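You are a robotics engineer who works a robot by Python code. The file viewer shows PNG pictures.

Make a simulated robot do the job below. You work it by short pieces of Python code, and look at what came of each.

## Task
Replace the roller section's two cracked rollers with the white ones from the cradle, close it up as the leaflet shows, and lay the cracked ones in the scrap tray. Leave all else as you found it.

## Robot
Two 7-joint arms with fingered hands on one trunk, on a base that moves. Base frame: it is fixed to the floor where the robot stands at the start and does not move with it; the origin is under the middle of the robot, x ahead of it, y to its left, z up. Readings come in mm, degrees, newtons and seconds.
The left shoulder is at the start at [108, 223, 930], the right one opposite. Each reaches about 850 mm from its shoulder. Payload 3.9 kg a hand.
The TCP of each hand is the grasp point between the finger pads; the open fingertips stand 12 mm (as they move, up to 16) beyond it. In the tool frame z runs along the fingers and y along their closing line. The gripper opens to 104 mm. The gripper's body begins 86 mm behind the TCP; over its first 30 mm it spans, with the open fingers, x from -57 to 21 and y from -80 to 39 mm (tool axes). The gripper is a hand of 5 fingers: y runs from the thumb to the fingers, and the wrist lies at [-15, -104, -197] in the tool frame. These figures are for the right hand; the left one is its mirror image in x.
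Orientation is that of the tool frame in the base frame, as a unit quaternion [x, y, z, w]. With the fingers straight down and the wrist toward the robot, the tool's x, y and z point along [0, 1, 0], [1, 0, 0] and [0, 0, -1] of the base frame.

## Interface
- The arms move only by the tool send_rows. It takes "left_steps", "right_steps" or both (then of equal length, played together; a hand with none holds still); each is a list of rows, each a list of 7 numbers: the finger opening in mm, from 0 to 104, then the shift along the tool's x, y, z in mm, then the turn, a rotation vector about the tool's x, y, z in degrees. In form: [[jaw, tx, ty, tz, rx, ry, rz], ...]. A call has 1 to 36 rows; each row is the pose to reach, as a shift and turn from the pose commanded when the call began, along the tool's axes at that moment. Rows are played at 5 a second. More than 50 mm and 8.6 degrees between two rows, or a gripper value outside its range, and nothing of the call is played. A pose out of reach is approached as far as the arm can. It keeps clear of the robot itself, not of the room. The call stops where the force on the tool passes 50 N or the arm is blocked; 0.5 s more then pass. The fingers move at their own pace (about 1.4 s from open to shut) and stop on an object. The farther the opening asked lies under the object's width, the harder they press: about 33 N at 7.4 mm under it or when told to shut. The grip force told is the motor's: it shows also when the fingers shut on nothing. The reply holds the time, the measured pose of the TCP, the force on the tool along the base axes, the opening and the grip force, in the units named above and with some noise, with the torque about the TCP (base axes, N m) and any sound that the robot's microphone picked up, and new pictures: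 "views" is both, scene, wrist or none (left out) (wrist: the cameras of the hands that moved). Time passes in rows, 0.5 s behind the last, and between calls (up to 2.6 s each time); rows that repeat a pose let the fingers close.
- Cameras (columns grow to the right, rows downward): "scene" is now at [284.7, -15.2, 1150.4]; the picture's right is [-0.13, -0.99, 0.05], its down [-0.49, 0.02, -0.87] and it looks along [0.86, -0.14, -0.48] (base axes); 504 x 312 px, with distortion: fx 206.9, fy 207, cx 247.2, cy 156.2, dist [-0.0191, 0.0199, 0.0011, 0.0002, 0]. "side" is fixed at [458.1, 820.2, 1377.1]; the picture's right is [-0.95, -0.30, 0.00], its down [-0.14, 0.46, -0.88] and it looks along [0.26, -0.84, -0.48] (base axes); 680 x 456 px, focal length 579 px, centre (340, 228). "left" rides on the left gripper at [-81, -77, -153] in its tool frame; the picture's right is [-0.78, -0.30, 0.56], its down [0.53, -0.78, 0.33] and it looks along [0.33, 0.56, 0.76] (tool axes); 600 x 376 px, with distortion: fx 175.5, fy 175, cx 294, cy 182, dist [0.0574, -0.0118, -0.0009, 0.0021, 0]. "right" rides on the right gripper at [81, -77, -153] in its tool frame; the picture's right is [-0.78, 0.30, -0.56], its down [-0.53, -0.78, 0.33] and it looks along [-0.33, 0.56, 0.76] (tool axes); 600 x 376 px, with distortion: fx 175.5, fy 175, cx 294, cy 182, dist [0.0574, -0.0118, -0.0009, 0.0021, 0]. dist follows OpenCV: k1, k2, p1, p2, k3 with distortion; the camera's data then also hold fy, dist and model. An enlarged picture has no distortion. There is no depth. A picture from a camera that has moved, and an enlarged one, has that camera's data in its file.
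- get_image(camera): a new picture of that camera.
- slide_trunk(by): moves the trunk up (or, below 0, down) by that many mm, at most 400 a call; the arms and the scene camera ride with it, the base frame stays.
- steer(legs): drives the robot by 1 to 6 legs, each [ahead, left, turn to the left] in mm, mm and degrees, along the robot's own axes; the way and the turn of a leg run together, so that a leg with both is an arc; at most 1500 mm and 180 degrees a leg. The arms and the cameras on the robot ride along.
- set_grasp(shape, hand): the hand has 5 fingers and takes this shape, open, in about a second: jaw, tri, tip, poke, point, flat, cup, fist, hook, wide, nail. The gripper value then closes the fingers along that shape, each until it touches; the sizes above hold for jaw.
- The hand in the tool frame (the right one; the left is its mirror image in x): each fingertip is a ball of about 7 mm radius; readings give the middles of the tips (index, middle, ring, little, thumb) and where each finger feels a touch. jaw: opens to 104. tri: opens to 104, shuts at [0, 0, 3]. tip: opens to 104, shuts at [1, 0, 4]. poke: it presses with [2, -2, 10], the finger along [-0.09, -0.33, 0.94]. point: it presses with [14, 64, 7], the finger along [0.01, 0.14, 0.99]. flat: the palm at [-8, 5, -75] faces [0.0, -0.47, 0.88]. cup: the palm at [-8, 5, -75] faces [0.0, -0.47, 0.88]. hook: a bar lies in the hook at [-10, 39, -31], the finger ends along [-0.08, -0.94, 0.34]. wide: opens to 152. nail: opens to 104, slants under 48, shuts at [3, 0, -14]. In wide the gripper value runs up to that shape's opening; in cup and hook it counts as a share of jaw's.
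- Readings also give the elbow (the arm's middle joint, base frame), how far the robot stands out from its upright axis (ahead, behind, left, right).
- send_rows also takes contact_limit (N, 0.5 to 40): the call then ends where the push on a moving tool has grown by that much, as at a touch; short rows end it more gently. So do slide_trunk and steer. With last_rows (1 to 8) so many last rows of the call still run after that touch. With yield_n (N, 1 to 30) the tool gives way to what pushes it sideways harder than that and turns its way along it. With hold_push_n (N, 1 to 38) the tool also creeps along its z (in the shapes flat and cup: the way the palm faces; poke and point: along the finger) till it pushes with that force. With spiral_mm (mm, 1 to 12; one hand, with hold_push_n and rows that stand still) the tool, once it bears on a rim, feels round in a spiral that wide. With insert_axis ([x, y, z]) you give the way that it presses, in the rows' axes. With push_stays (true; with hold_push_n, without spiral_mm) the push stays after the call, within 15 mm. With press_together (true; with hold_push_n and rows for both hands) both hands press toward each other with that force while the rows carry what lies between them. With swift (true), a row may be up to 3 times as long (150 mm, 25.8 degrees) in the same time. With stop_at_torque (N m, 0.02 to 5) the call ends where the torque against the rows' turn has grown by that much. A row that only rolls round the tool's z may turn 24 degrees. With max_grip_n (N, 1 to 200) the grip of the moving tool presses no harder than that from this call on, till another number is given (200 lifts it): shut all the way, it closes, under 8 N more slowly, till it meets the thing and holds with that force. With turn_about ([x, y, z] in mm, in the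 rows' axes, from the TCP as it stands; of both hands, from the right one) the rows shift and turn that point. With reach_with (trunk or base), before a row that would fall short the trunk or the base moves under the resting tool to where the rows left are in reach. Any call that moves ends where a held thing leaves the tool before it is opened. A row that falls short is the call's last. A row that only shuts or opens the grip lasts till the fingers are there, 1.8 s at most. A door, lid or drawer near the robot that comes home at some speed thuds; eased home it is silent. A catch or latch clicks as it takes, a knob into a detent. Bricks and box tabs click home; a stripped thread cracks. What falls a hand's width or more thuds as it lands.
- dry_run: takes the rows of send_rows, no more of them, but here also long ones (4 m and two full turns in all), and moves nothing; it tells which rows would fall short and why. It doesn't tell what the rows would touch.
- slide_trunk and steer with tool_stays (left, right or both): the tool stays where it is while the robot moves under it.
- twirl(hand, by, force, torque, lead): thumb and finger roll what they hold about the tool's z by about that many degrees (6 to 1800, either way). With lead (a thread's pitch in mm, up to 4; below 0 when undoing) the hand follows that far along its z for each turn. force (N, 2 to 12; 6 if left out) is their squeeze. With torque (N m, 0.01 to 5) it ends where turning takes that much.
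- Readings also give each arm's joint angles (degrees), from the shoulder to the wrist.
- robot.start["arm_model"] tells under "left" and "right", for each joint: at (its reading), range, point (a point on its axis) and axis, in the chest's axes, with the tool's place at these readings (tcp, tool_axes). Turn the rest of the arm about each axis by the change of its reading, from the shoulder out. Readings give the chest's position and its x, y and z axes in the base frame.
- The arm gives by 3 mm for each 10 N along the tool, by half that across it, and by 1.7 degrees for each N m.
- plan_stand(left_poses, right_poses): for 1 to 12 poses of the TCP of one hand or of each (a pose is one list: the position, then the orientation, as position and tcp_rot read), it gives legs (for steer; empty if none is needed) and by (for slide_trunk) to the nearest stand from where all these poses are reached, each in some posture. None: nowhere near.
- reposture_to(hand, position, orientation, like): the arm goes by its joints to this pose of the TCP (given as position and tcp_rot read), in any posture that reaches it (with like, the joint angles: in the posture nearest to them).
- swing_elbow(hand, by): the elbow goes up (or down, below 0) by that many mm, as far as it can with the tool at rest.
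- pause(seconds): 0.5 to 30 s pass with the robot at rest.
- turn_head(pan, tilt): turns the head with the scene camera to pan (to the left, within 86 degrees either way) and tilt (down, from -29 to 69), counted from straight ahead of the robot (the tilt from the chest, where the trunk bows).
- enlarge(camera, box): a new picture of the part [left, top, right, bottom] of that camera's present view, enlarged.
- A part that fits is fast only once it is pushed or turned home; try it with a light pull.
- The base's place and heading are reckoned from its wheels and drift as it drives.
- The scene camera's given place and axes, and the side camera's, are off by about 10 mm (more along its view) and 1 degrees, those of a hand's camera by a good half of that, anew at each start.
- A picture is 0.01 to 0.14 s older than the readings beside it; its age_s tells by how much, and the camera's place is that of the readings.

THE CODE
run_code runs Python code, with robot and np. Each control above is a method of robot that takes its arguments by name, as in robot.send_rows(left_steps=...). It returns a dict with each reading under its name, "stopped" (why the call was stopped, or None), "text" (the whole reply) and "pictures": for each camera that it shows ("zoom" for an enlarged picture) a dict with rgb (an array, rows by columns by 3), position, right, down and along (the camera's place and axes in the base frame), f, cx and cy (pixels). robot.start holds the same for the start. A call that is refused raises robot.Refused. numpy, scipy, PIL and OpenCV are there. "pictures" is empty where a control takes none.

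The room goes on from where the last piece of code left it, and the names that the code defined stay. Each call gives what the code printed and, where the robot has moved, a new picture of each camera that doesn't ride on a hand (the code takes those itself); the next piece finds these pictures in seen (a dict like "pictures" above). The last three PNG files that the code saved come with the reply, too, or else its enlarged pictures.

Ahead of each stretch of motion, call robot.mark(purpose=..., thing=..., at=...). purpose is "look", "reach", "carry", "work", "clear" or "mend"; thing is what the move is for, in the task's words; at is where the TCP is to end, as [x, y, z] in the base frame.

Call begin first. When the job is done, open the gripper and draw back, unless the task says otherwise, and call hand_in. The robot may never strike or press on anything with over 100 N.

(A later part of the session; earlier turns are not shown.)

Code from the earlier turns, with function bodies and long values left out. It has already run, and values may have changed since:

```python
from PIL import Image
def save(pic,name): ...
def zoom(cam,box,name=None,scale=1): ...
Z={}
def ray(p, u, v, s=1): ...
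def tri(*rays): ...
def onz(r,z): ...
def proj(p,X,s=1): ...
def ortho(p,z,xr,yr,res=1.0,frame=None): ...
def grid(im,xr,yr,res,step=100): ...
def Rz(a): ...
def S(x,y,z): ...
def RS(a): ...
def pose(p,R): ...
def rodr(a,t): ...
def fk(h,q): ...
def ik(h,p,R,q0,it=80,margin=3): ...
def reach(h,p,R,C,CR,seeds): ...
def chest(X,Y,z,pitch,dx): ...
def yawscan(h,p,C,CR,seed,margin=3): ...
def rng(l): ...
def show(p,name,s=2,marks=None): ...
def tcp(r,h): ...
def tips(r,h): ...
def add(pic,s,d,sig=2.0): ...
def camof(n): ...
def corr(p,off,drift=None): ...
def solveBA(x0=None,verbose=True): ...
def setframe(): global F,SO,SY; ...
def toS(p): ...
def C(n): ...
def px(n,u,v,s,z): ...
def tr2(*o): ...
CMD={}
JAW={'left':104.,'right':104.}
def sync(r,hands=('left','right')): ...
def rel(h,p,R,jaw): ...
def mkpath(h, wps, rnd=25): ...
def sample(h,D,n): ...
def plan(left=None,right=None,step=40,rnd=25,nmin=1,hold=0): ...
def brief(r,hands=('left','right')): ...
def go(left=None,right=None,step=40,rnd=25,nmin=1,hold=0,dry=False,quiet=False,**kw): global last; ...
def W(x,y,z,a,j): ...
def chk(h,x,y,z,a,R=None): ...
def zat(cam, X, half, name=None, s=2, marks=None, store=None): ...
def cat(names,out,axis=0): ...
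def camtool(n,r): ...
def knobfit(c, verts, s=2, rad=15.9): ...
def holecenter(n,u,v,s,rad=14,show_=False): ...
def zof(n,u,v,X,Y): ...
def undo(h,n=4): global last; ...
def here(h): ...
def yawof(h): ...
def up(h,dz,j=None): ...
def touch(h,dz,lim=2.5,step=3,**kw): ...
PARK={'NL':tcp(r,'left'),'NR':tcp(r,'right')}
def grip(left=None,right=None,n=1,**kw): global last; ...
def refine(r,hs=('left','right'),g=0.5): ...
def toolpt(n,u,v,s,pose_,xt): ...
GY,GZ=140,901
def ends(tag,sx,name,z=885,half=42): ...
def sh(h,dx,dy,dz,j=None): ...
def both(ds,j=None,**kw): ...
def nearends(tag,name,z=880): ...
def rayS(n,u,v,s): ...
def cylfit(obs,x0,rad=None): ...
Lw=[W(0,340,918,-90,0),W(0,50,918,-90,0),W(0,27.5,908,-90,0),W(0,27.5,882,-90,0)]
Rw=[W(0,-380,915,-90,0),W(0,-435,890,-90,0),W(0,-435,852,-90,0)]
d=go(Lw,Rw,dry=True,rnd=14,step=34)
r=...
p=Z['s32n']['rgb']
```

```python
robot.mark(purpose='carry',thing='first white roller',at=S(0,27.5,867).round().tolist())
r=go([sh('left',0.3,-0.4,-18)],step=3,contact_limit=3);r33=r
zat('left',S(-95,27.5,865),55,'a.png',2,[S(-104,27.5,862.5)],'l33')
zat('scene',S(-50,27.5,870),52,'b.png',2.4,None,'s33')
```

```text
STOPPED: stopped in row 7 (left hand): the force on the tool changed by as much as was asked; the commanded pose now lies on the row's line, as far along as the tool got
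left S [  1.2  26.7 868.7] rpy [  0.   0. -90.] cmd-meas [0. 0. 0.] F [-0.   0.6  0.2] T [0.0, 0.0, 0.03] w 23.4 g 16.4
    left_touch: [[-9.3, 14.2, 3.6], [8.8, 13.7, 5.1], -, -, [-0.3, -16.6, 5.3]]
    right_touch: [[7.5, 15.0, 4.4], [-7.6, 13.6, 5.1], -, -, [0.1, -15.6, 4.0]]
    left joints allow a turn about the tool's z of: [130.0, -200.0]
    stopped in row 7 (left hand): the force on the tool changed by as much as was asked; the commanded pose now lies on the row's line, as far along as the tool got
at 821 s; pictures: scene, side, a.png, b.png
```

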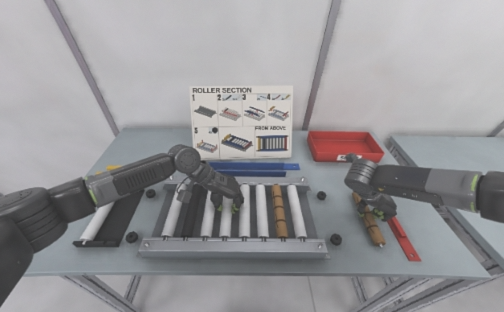

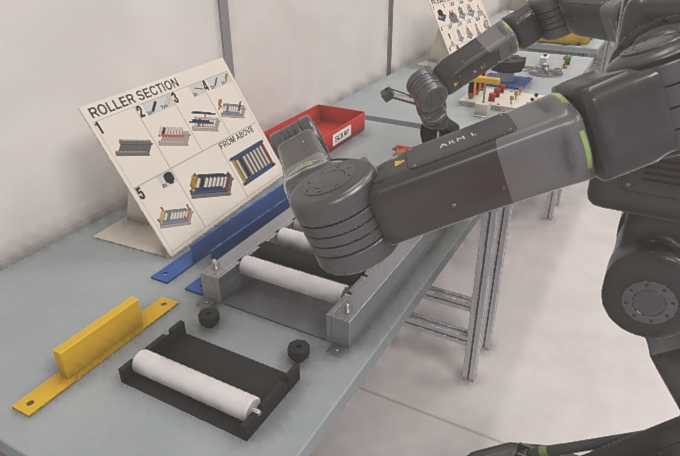

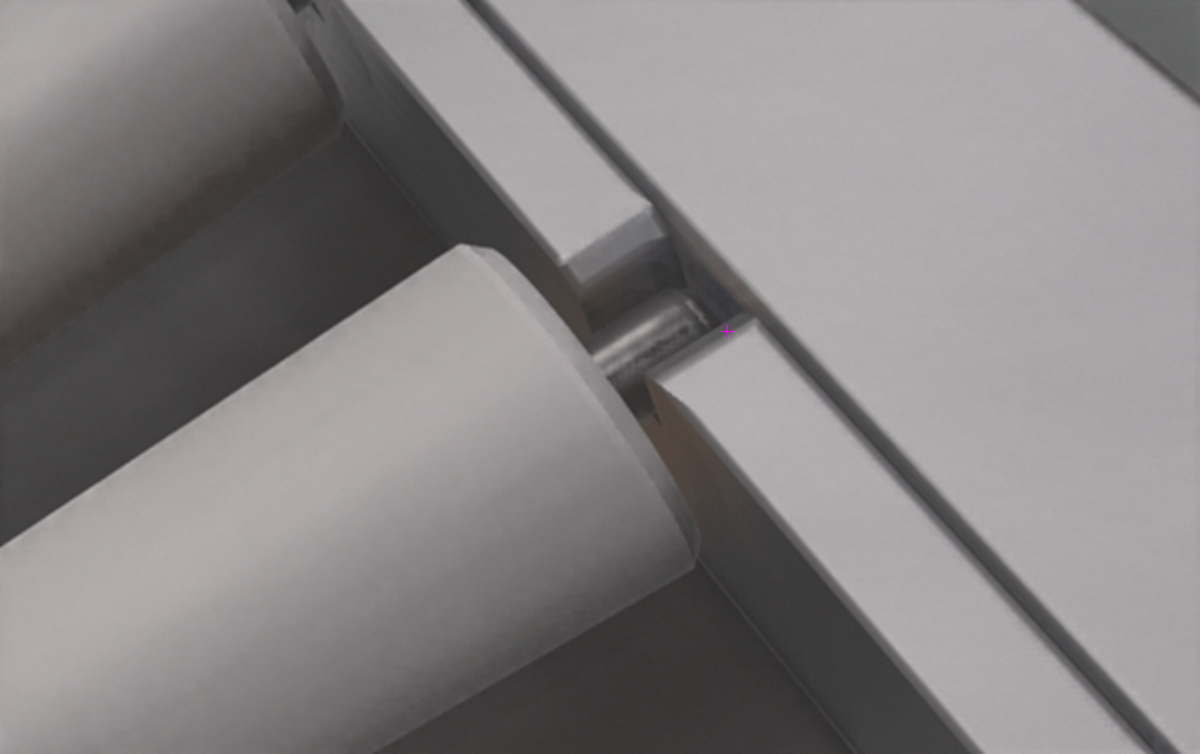

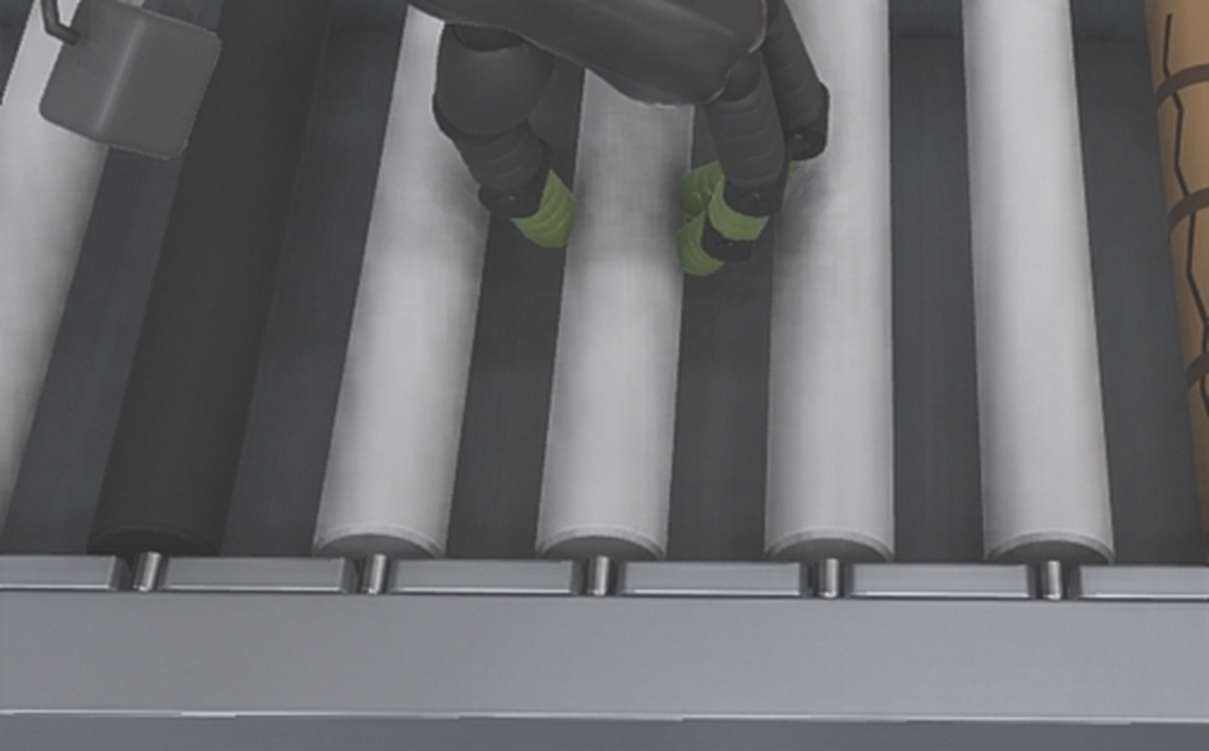

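```python
robot.mark(purpose='clear',thing='first white roller and cracked roller',at=S(0,27.5,915).round().tolist())
rows=lambda js:[[float(j),0,0,0,0,0,0] for j in js]
r=robot.send_rows(left_steps=rows([30,35,35]),right_steps=rows([30,36,42]));last=r;JAW.update(left=35,right=42);brief(r);refine(r,g=.5)
PARK['c1']=CMD['right']
zat('scene',S(-30,-435,836),48,'a.png',2.4,[S(-104,-433.5,836)],'s34')
```

```text
left S [  0.3  29.  869.1] rpy [  0.   -0.1 -90. ] cmd-meas [ 1.  -2.3 -0.4] F [-0.1  2.2  0.2] T [-0.03, -0.02, 0.03] w 35.3 g 0.1
right S [   0.3 -432.5  843.1] rpy [ -0.3   0.2 -90.2] cmd-meas [ 0.2  0.  -0.1] F [0.6 0.  0.8] T [0.01, 0.02, 0.01] w 41.2 g 0.1
    left_mean force: [0.12, 0.12, 0.44]
    left_touch: [-, [7.6, 45.6, -2.0], -, -, -]
    right_mean force: [-0.01, -0.18, -0.02]
    left joints allow a turn about the tool's z of: [130.0, -200.0]
    right joints allow a turn about the tool's z of: [240.0, -100.0]
at 823 s; pictures: scene, side, a.png
```

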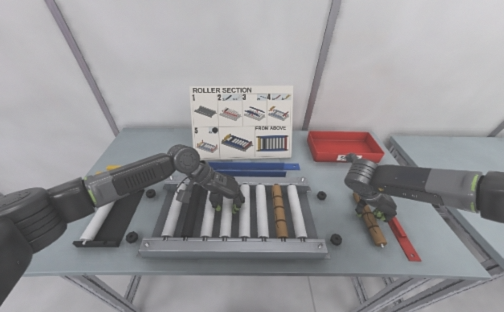

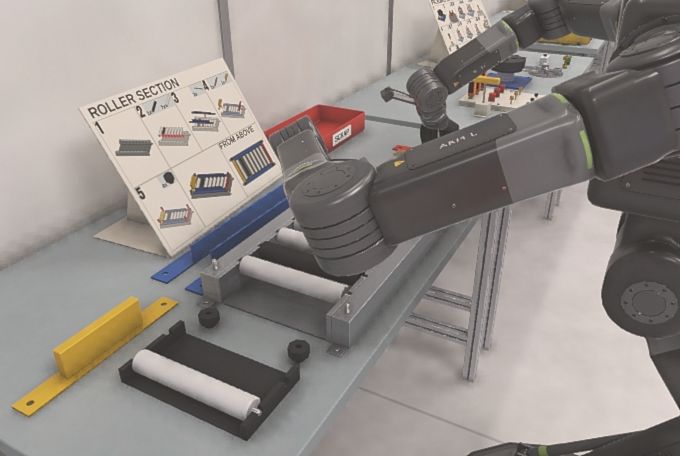

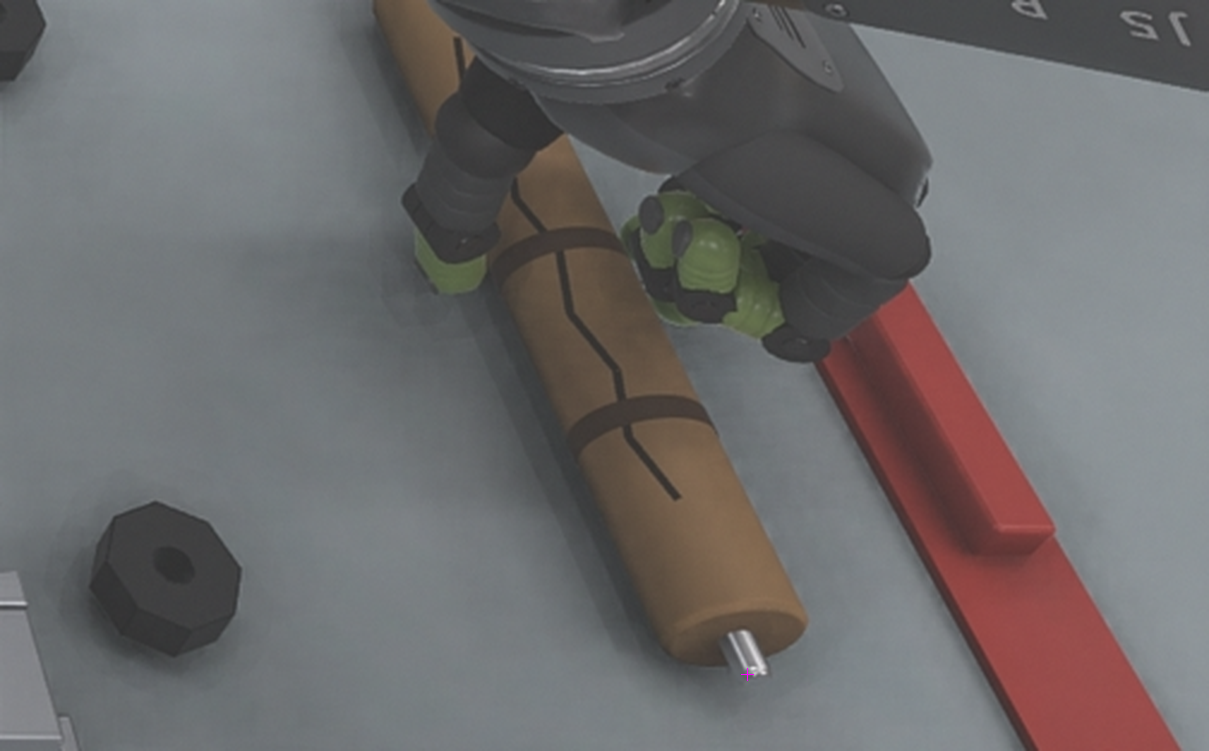

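```python
robot.mark(purpose='reach',thing='second cracked roller and second white roller',at=S(0,-137.5,868).round().tolist())
Lw=[up('left',45),W(0,120,920,-90,38),W(0,400,912,-90,40),W(0,430.2,895,-90,40),W(0,430.2,872,-90,40)]
Rw=[up('right',50),W(0,-330,920,-90,40),W(0,-160,922,-90,37),W(0,-137.2,912,-90,36),W(0,-137.2,893,-90,36)]
d=go(Lw,Rw,dry=True,rnd=14)
if 'every row' in d['text']:
    r=go(Lw,Rw,rnd=14,hold=1);refine(r,g=.3)
    r=go([W(0,430.2,846,-90,39)],[W(0,-137,868.5,-90,36)],step=8,contact_limit=4,hold=1)
    if not r['stopped']:
        r=grip(0,0,n=2,max_grip_n=16);refine(r,g=.25)
    r35=r
    zat('left',S(-30,430,845),110,'t1.png',1.5,[S(-104,430.2,841.4)],'l35')
    zat('right',S(30,-137,865),110,'t2.png',1.5,[S(104,-137.5,862.5)],'r35');cat(['t1.png','t2.png'],'a.png')
    zat('scene',S(0,27.5,870),62,'b.png',2.4,None,'s35')
```

```text
14 rows: every row is in reach
left fingertips at the last pose, as now bent (base frame): [[789.0, 328.0, 867.0], [807.0, 323.0, 867.0], [828.0, 349.0, 935.0], [840.0, 348.0, 940.0], [808.0, 375.0, 868.0]]
right fingertips at the last pose, as now bent (base frame): [[695.0, -237.0, 889.0], [678.0, -235.0, 889.0], [669.0, -198.0, 948.0], [658.0, -194.0, 955.0], [698.0, -181.0, 890.0]]
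left S [  0.8 432.6 872. ] rpy [  0.   -0.1 -90. ] cmd-meas [-0.8 -2.4 -0. ] F [-0.2 -0.5  0.9] T [-0.01, 0.01, 0.01] w 38.2 g 0.1
right S [   1.7 -138.2  894.2] rpy [  0.3  -0.2 -90.3] cmd-meas [-1.7  1.  -1.2] F [0.3 1.  0.5] T [0.01, -0.01, 0.0] w 35.7 g 0.2
    left joints allow a turn about the tool's z of: [70.0, -70.0]
    right joints allow a turn about the tool's z of: [210.0, -130.0]
STOPPED: stopped in row 7 (right hand): the force on the tool changed by as much as was asked; the commanded pose now lies on the row's line, as far along as the tool got
left S [  0.6 429.2 845.1] rpy [  0.   -0.1 -90. ] cmd-meas [0. 0. 0.] F [0.1 0.  0.9] T [-0.0, 0.01, 0.04] w 38.2 g 0.0
right S [   0.2 -138.4  869.6] rpy [  0.1  -0.2 -90.3] cmd-meas [0. 0. 0.] F [1.  3.  1.8] T [-0.1, -0.01, -0.01] w 35.6 g 0.0
    right_touch: [-, [-8.1, 45.6, -2.6], -, -, -]
    left joints allow a turn about the tool's z of: [40.0, -70.0]
    right joints allow a turn about the tool's z of: [210.0, -140.0]
    stopped in row 7 (right hand): the force on the tool changed by as much as was asked; the commanded pose now lies on the row's line, as far along as the tool got
at 829 s; pictures: scene, side, a.png, b.png
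```

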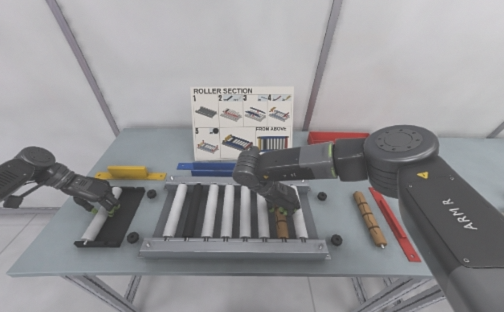

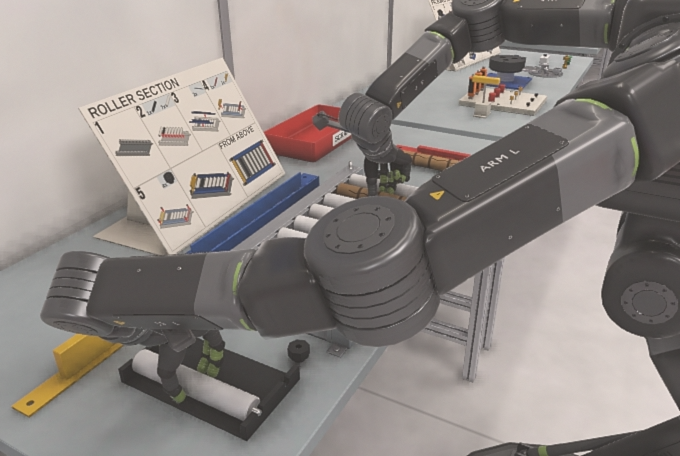

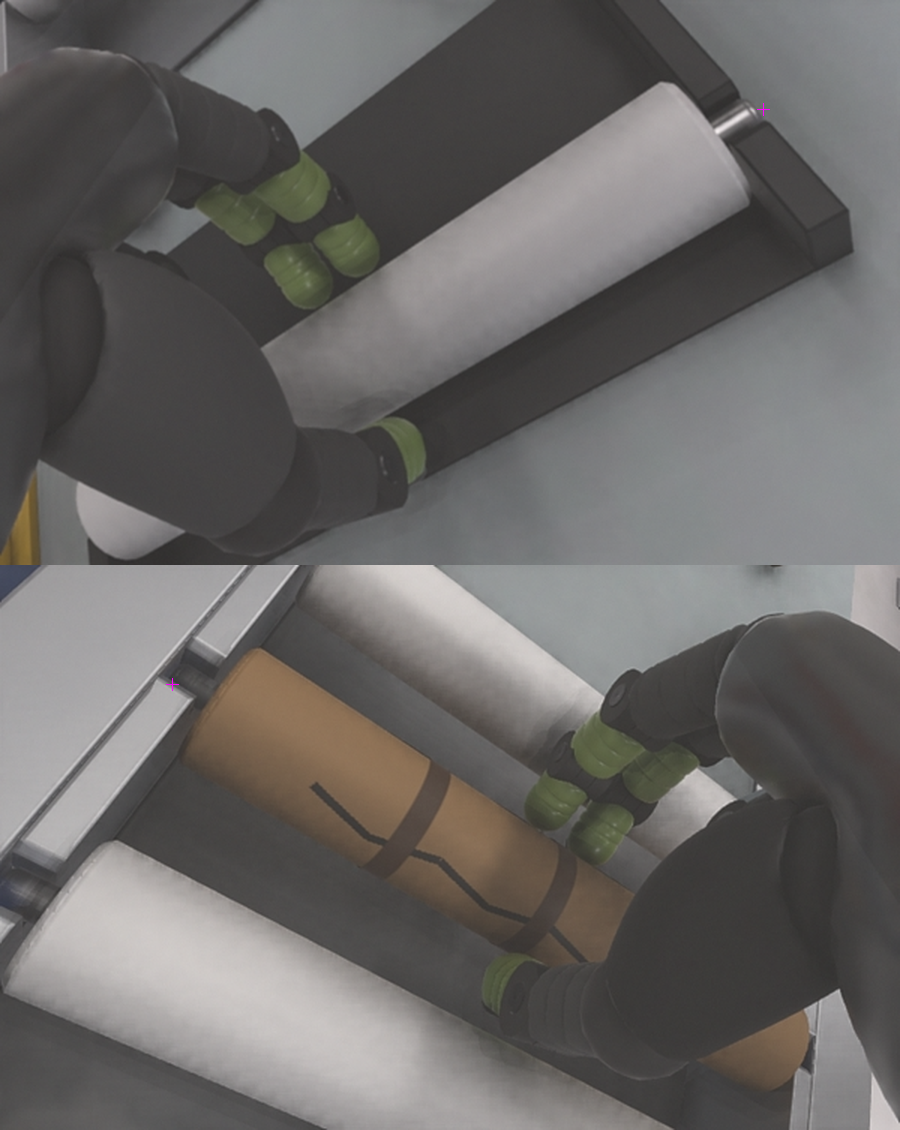

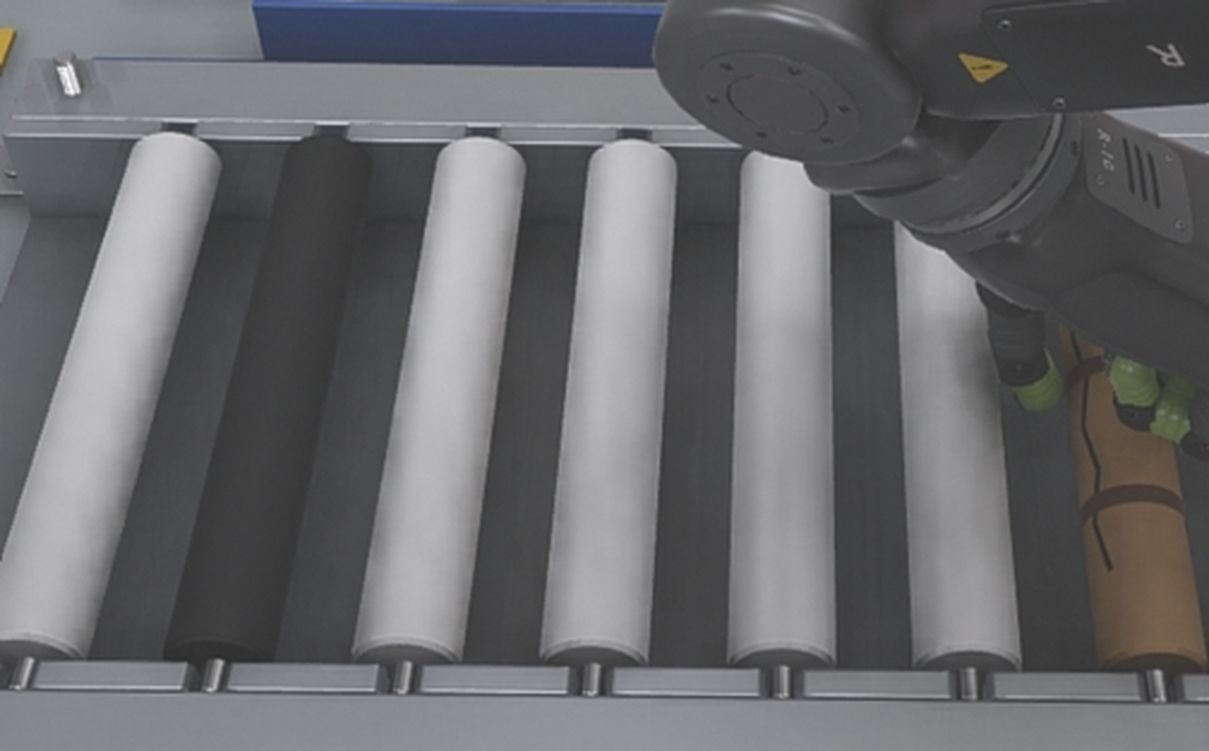

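```python
robot.mark(purpose='reach',thing='second cracked roller and second white roller',at=S(0,-137.5,868).round().tolist())
r=grip(0,0,n=2,max_grip_n=16);refine(r,g=.4);r35=r
robot.mark(purpose='carry',thing='second cracked roller and second white roller',at=S(0,-137.5,867).round().tolist())
r=go([up('left',35)],[up('right',45)],step=8,contact_limit=10);refine(r,g=.25)
ok=(not r['stopped']) and r['left_grip_width']>18 and r['right_grip_width']>18
if ok:
    Lw=[W(0,390,918,-90,0),W(0,-115,918,-90,0),W(0.3,-137.8,908,-90,0),W(0.3,-137.8,882,-90,0)]
    Rw=[W(0,-320,915,-90,0),W(0,-365,890,-90,0),W(0,-365,852,-90,0)]
    d=go(Lw,Rw,dry=True,rnd=14,step=36)
```

```text
left S [  0.5 429.  844.8] rpy [  0.   -0.1 -90. ] cmd-meas [0.2 0.2 0.3] F [-0.1  0.2 -0.8] T [-0.02, 0.01, 0.01] w 25.6 g 15.5
right S [   0.5 -138.2  869.2] rpy [  0.3  -0.2 -90.3] cmd-meas [-0.4 -0.3  0.4] F [0.8 0.7 0.7] T [0.02, -0.05, 0.05] w 24.3 g 16.2
    left_mean force: [-0.1, -0.11, 0.13]
    left_touch: [[-8.5, 16.0, 3.5], [8.8, 15.3, 4.1], -, -, [-0.2, -15.5, 2.9]]
    right_mean force: [0.09, 0.39, 0.98]
    right_touch: [[7.9, 15.2, 5.2], [-8.8, 15.2, 5.3], -, -, [0.1, -14.6, 4.2]]
    left joints allow a turn about the tool's z of: [40.0, -70.0]
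    right joints allow a turn about the tool's z of: [210.0, -140.0]
left S [  0.9 428.1 878.8] rpy [  0.   -0.1 -90. ] cmd-meas [-0.3  1.1  1.2] F [ 0.6 -1.2 -1.4] T [-0.02, -0.0, 0.02] w 25.6 g 16.0
right S [   0.  -137.3  914.4] rpy [  0.1  -0.2 -90.3] cmd-meas [ 0.3 -1.   0. ] F [-1.   0.6 -1.2] T [-0.01, -0.01, 0.01] w 24.2 g 16.3
    left_touch: [[-9.4, 15.7, 3.2], [9.3, 15.3, 4.6], -, -, [0.3, -16.6, 2.8]]
    right_touch: [[8.0, 15.5, 4.8], [-8.3, 14.9, 5.8], -, -, [-0.2, -14.8, 3.5]]
    left joints allow a turn about the tool's z of: [70.0, -250.0]
    right joints allow a turn about the tool's z of: [210.0, -130.0]
19 rows: every row is in reach
left fingertips at the last pose, as now bent (base frame): [[678.0, -225.0, 879.0], [696.0, -228.0, 879.0], [717.0, -207.0, 948.0], [728.0, -209.0, 954.0], [695.0, -187.0, 880.0]]
right fingertips at the last pose, as now bent (base frame): [[652.0, -452.0, 848.0], [636.0, -447.0, 847.0], [625.0, -421.0, 916.0], [613.0, -418.0, 922.0], [652.0, -411.0, 849.0]]
at 833 s; pictures: scene, side
```

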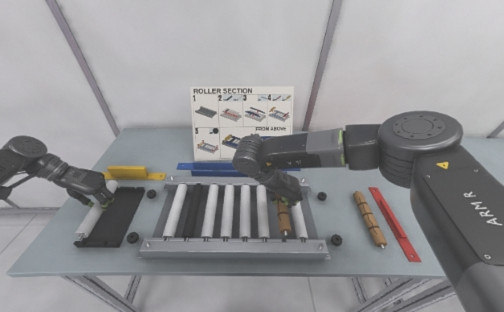

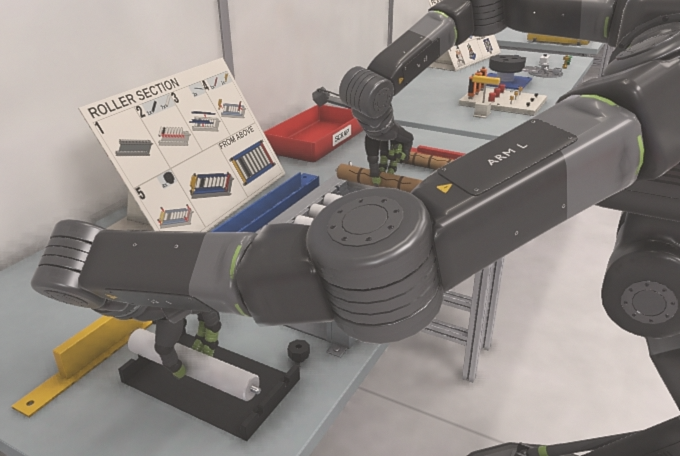

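```python
Rw=[W(0,-315,915,-90,0),W(0,-359,890,-90,0),W(0,-359,852,-90,0)]
r=go(Lw,Rw,rnd=14,step=36);refine(r,g=.25)
r=touch('right',15,lim=3);r36=r
zat('left',S(-95,-137.5,870),55,'a.png',2,[S(-104,-137.5,877),S(-106,-137.5,870.2),S(-98,-137.5,870.2)],'l36')
zat('scene',S(-70,-137.5,870),42,'b.png',2.4,[S(-104,-137.5,877),S(-106,-137.5,870.2)],'s36')
```

```text
left S [   0.4 -135.5  881.9] rpy [  0.   0. -90.] cmd-meas [-0.1 -2.3  0.1] F [ 0.2 -0.1 -0.6] T [0.03, -0.03, 0.01] w 25.0 g 15.9
right S [   0.4 -359.8  850.7] rpy [  0.1  -0.1 -90.3] cmd-meas [-0.4  0.8  1.3] F [-0.2 -0.5 -0.9] T [0.02, 0.0, -0.05] w 24.4 g 15.6
    left_touch: [[-8.3, 14.7, 4.1], [9.6, 15.3, 3.5], -, -, [0.3, -15.8, 3.0]]
    right_touch: [[9.2, 15.1, 4.5], [-9.6, 14.4, 5.6], -, -, [0.9, -14.8, 3.3]]
    left joints allow a turn about the tool's z of: [50.0, -130.0]
    right joints allow a turn about the tool's z of: [230.0, -100.0]
STOPPED: stopped in row 6 (right hand): the force on the tool changed by as much as was asked; the commanded pose now lies on the row's line, as far along as the tool got
right S [   0.2 -359.8  844.2] rpy [  0.1  -0.1 -90.3] cmd-meas [0. 0. 0.] F [-0.1  0.1 -0.6] T [-0.01, 0.02, 0.06] w 23.2 g 16.2
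    left_touch: [[-7.9, 15.0, 4.0], [8.7, 15.0, 4.9], -, -, [0.9, -16.8, 2.4]]
    right_touch: [[9.3, 14.7, 5.3], [-10.0, 13.2, 5.0], -, -, [0.1, -16.5, 4.4]]
    right joints allow a turn about the tool's z of: [230.0, -100.0]
    stopped in row 6 (right hand): the force on the tool changed by as much as was asked; the commanded pose now lies on the row's line, as far along as the tool got
at 840 s; pictures: scene, side, a.png, b.png
```

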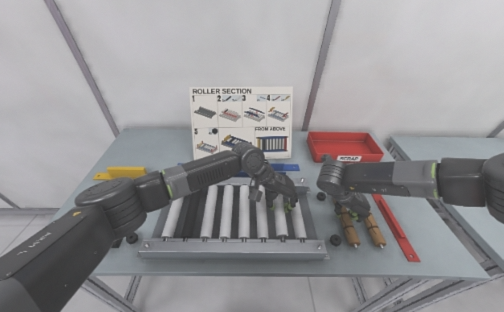

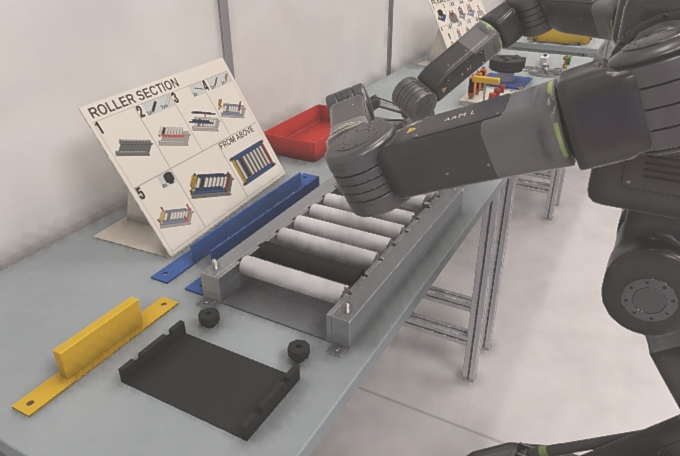

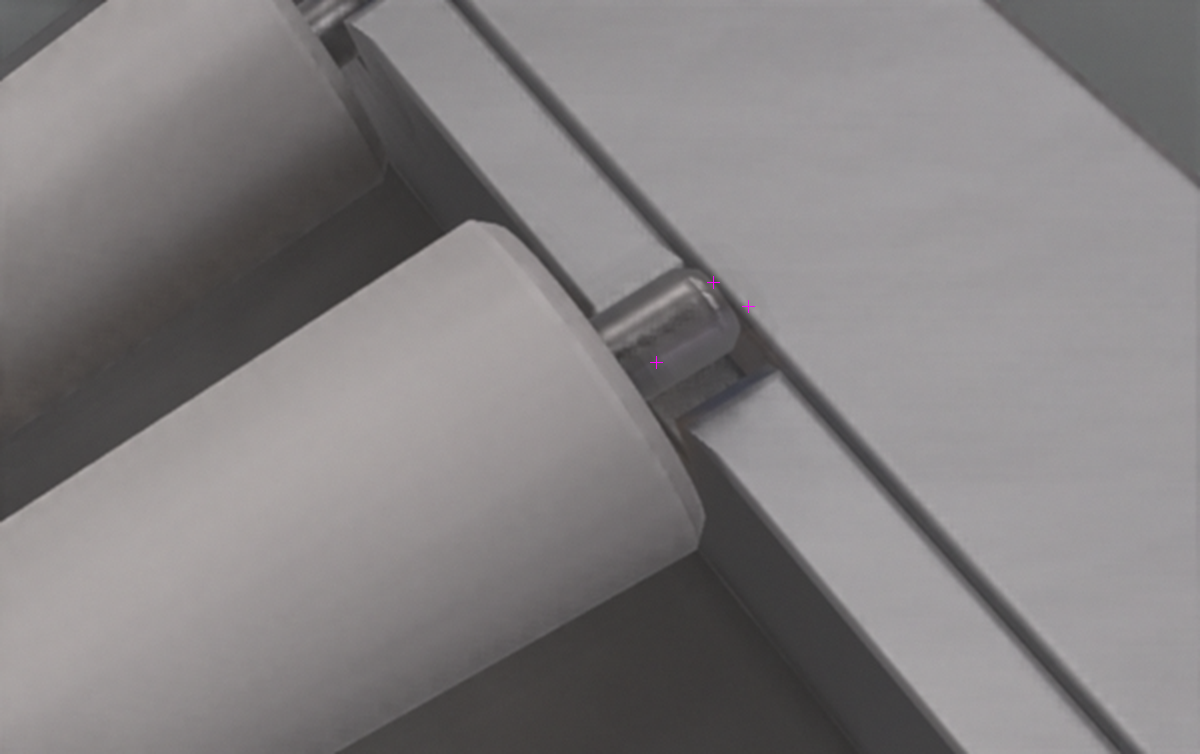

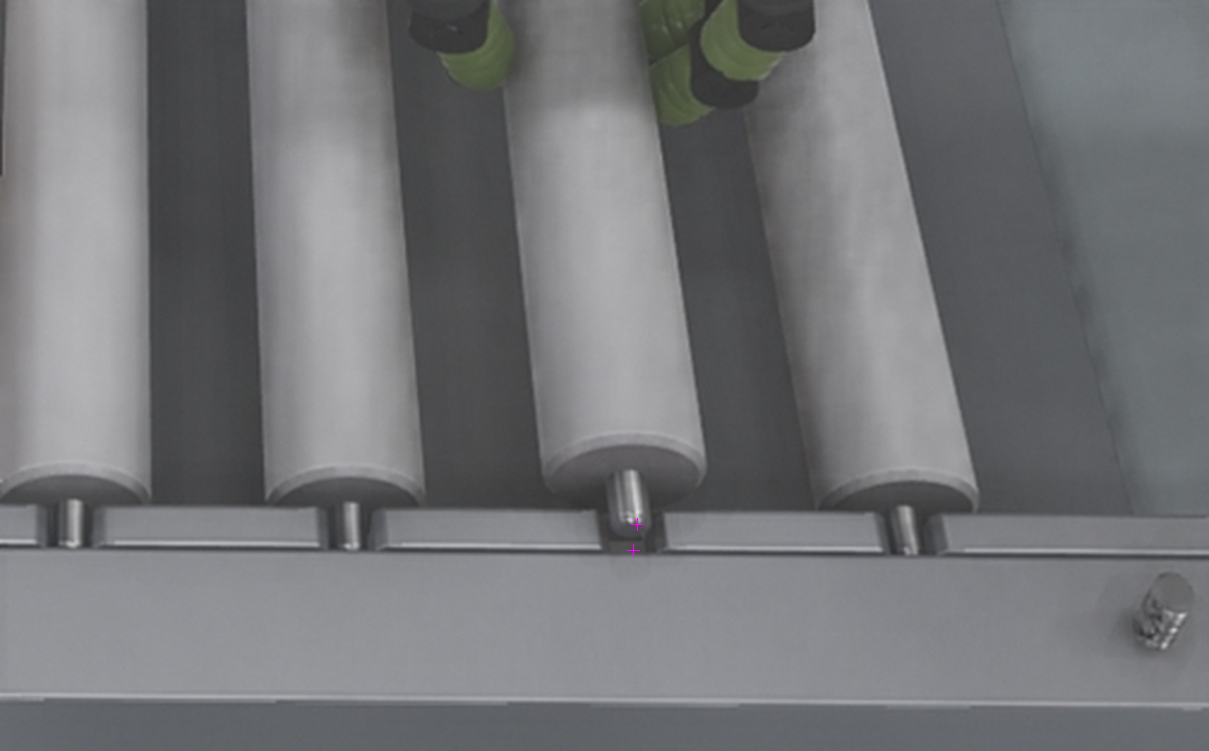

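```python
robot.mark(purpose='carry',thing='second white roller',at=S(0,-137.5,867).round().tolist())
r=go([sh('left',0.7,-0.9,-3),sh('left',0.7,-0.9,-19)],step=3,rnd=1,contact_limit=3);r37=r
zat('left',S(-95,-137.5,865),55,'a.png',2,None,'l37')
zat('scene',S(-70,-137.5,870),42,'b.png',2.4,None,'s37')
```

```text
STOPPED: stopped in row 9 (left hand): the force on the tool changed by as much as was asked; the commanded pose now lies on the row's line, as far along as the tool got
left S [  -0.2 -138.2  866.9] rpy [  0.   0. -90.] cmd-meas [0. 0. 0.] F [-0.7 -0.7 -0.3] T [-0.03, 0.03, -0.04] w 25.0 g 16.3
    left_touch: [[-7.4, 14.9, 4.2], [7.8, 15.9, 3.8], -, -, [-1.0, -15.4, 2.9]]
    right_touch: [[9.3, 15.6, 4.8], [-8.9, 14.9, 5.5], -, -, [-0.4, -15.7, 4.2]]
    left joints allow a turn about the tool's z of: [40.0, -130.0]
    stopped in row 9 (left hand): the force on the tool changed by as much as was asked; the commanded pose now lies on the row's line, as far along as the tool got
at 842 s; pictures: scene, side, a.png, b.png
```

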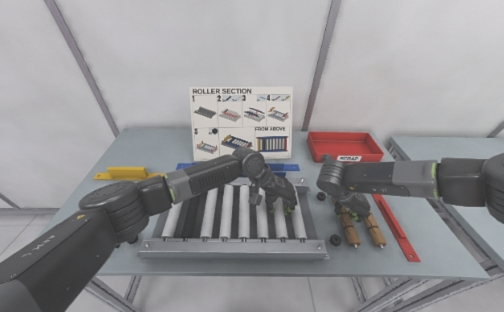

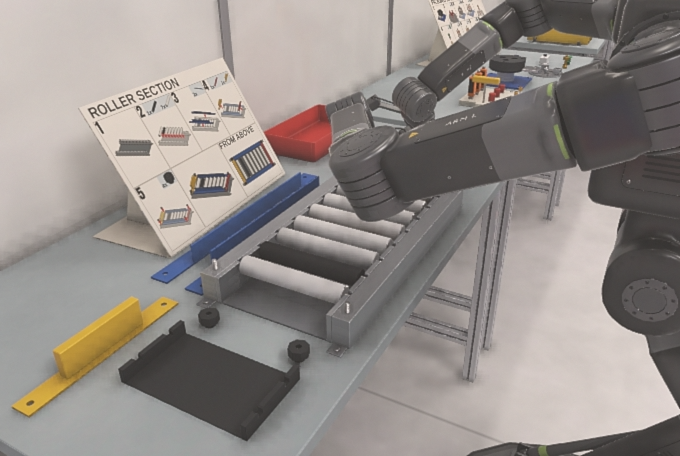

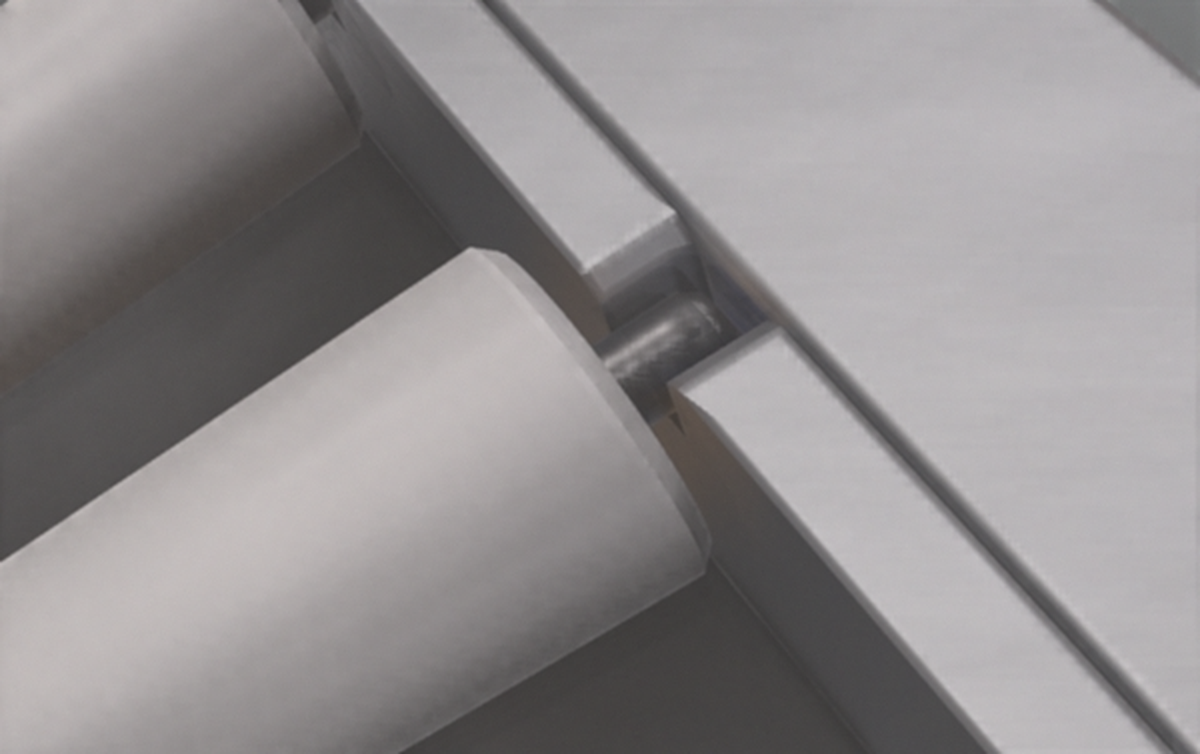

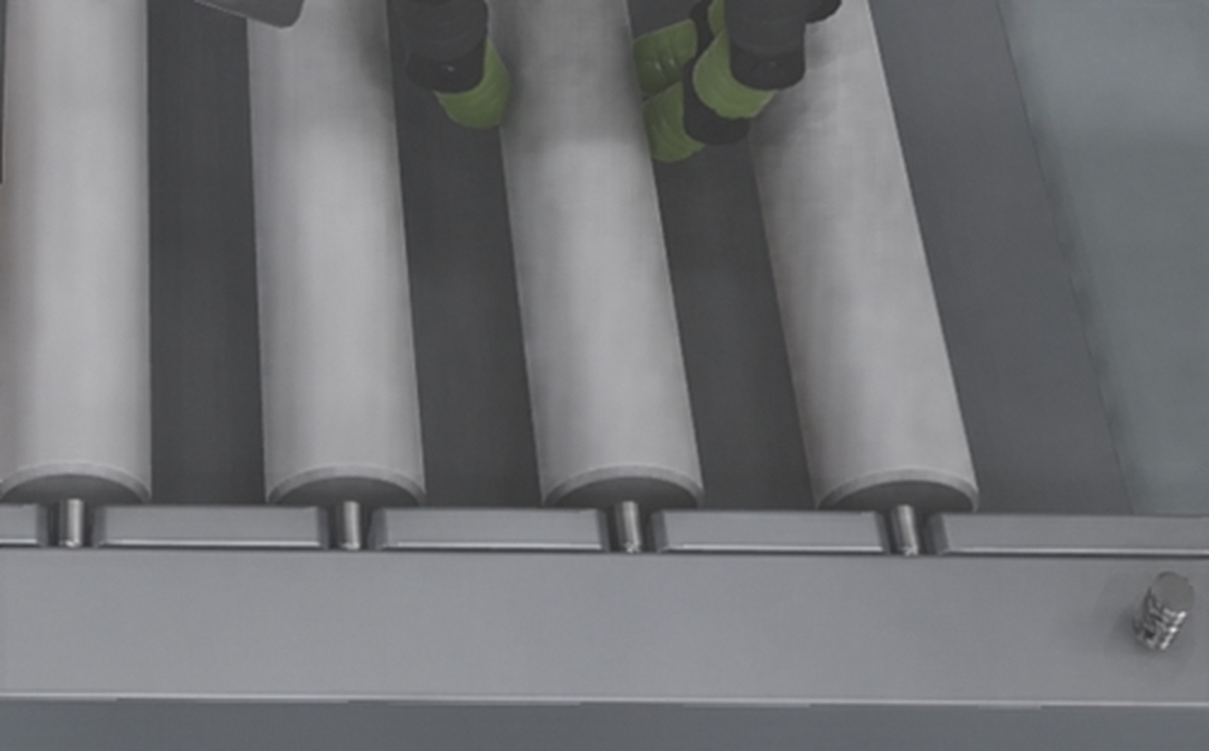

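```python
robot.mark(purpose='clear',thing='second white roller and cracked roller',at=S(0,-137.5,915).round().tolist())
r=robot.send_rows(left_steps=rows([30,34,34]),right_steps=rows([30,36,41]));last=r;JAW.update(left=34,right=41);brief(r);refine(r,g=.5)
PARK['c2']=CMD['right']
print([toS(PARK['near'][h][0]) for h in('left','right')])
robot.mark(purpose='reach',thing='near blue guide',at=S(176.5,GY,851).round().tolist())
Lw=[up('left',50),W(60,-20,930,-55,30),W(176.7,GY,925,0,15),W(176.7,GY,885,0,15)]
Rw=[up('right',60),W(60,-290,930,-55,30),W(175.3,-GY,925,0,15),W(175.3,-GY,885,0,15)]
d=go(Lw,Rw,dry=True,rnd=15)
if 'every row' in d['text']:
    r=go(Lw,Rw,rnd=15,hold=1);refine(r,g=.3);r38=r
    zat('scene',S(0,-90,870),90,'b.png',2.4,[S(178.7,-185,860.5),S(174.7,-185,860.5)],'s38')
    zat('left',S(176.7,GY,860),60,'t1.png',1.5,[S(x,y,860.5) for y in(100,120,140) for x in(174.7,178.7)],'l38')
    zat('right',S(175.3,-GY,860),60,'t2.png',1.5,[S(x,-y,860.5) for y in(100,120,140) for x in(173.3,177.3)],'r38')
    cat(['t1.png','t2.png'],'a.png')
```

```text
left S [   0.8 -136.3  868.4] rpy [  0.   -0.1 -90. ] cmd-meas [-1.  -1.9 -1.5] F [0.4 3.8 0.8] T [-0.09, -0.04, -0.01] w 32.5 g 0.0
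right S [  -0.1 -359.4  844.5] rpy [  0.1  -0.1 -90.3] cmd-meas [ 0.3 -0.5 -0.3] F [-0.7  0.9  0.6] T [-0.02, 0.03, 0.01] w 39.4 g 0.2
    left_mean force: [0.32, 2.07, 0.72]
    left_touch: [-, [7.6, 42.9, -2.4], -, -, -]
    right_mean force: [0.13, -0.16, -0.13]
    left joints allow a turn about the tool's z of: [40.0, -130.0]
    right joints allow a turn about the tool's z of: [230.0, -100.0]
[array([176.7, 138.9, 851.4]), array([ 175. , -140.2,  849.2])]
17 rows: every row is in reach
left fingertips at the last pose, as now bent (base frame): [[941.0, 16.0, 879.0], [943.0, 32.0, 880.0], [919.0, 55.0, 948.0], [922.0, 66.0, 954.0], [895.0, 34.0, 880.0]]
right fingertips at the last pose, as now bent (base frame): [[893.0, -240.0, 881.0], [890.0, -257.0, 881.0], [852.0, -267.0, 940.0], [849.0, -277.0, 947.0], [836.0, -238.0, 882.0]]
left S [177.6 138.4 882.7] rpy [ 0.   0.  -0.1] cmd-meas [-0.9  1.6  2.3] F [-0.5  0.6 -0.3] T [-0.03, 0.0, 0.0] w 15.2 g 0.1
right S [ 174.7 -139.2  885.2] rpy [-0.   0.2 -0. ] cmd-meas [ 0.6 -0.8 -0.2] F [ 0.3  0.3 -0.3] T [-0.02, 0.01, 0.04] w 15.5 g 0.0
    left joints allow a turn about the tool's z of: [70.0, -70.0]
    right joints allow a turn about the tool's z of: [70.0, -20.0]
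at 849 s; pictures: scene, side, b.png, a.png
```

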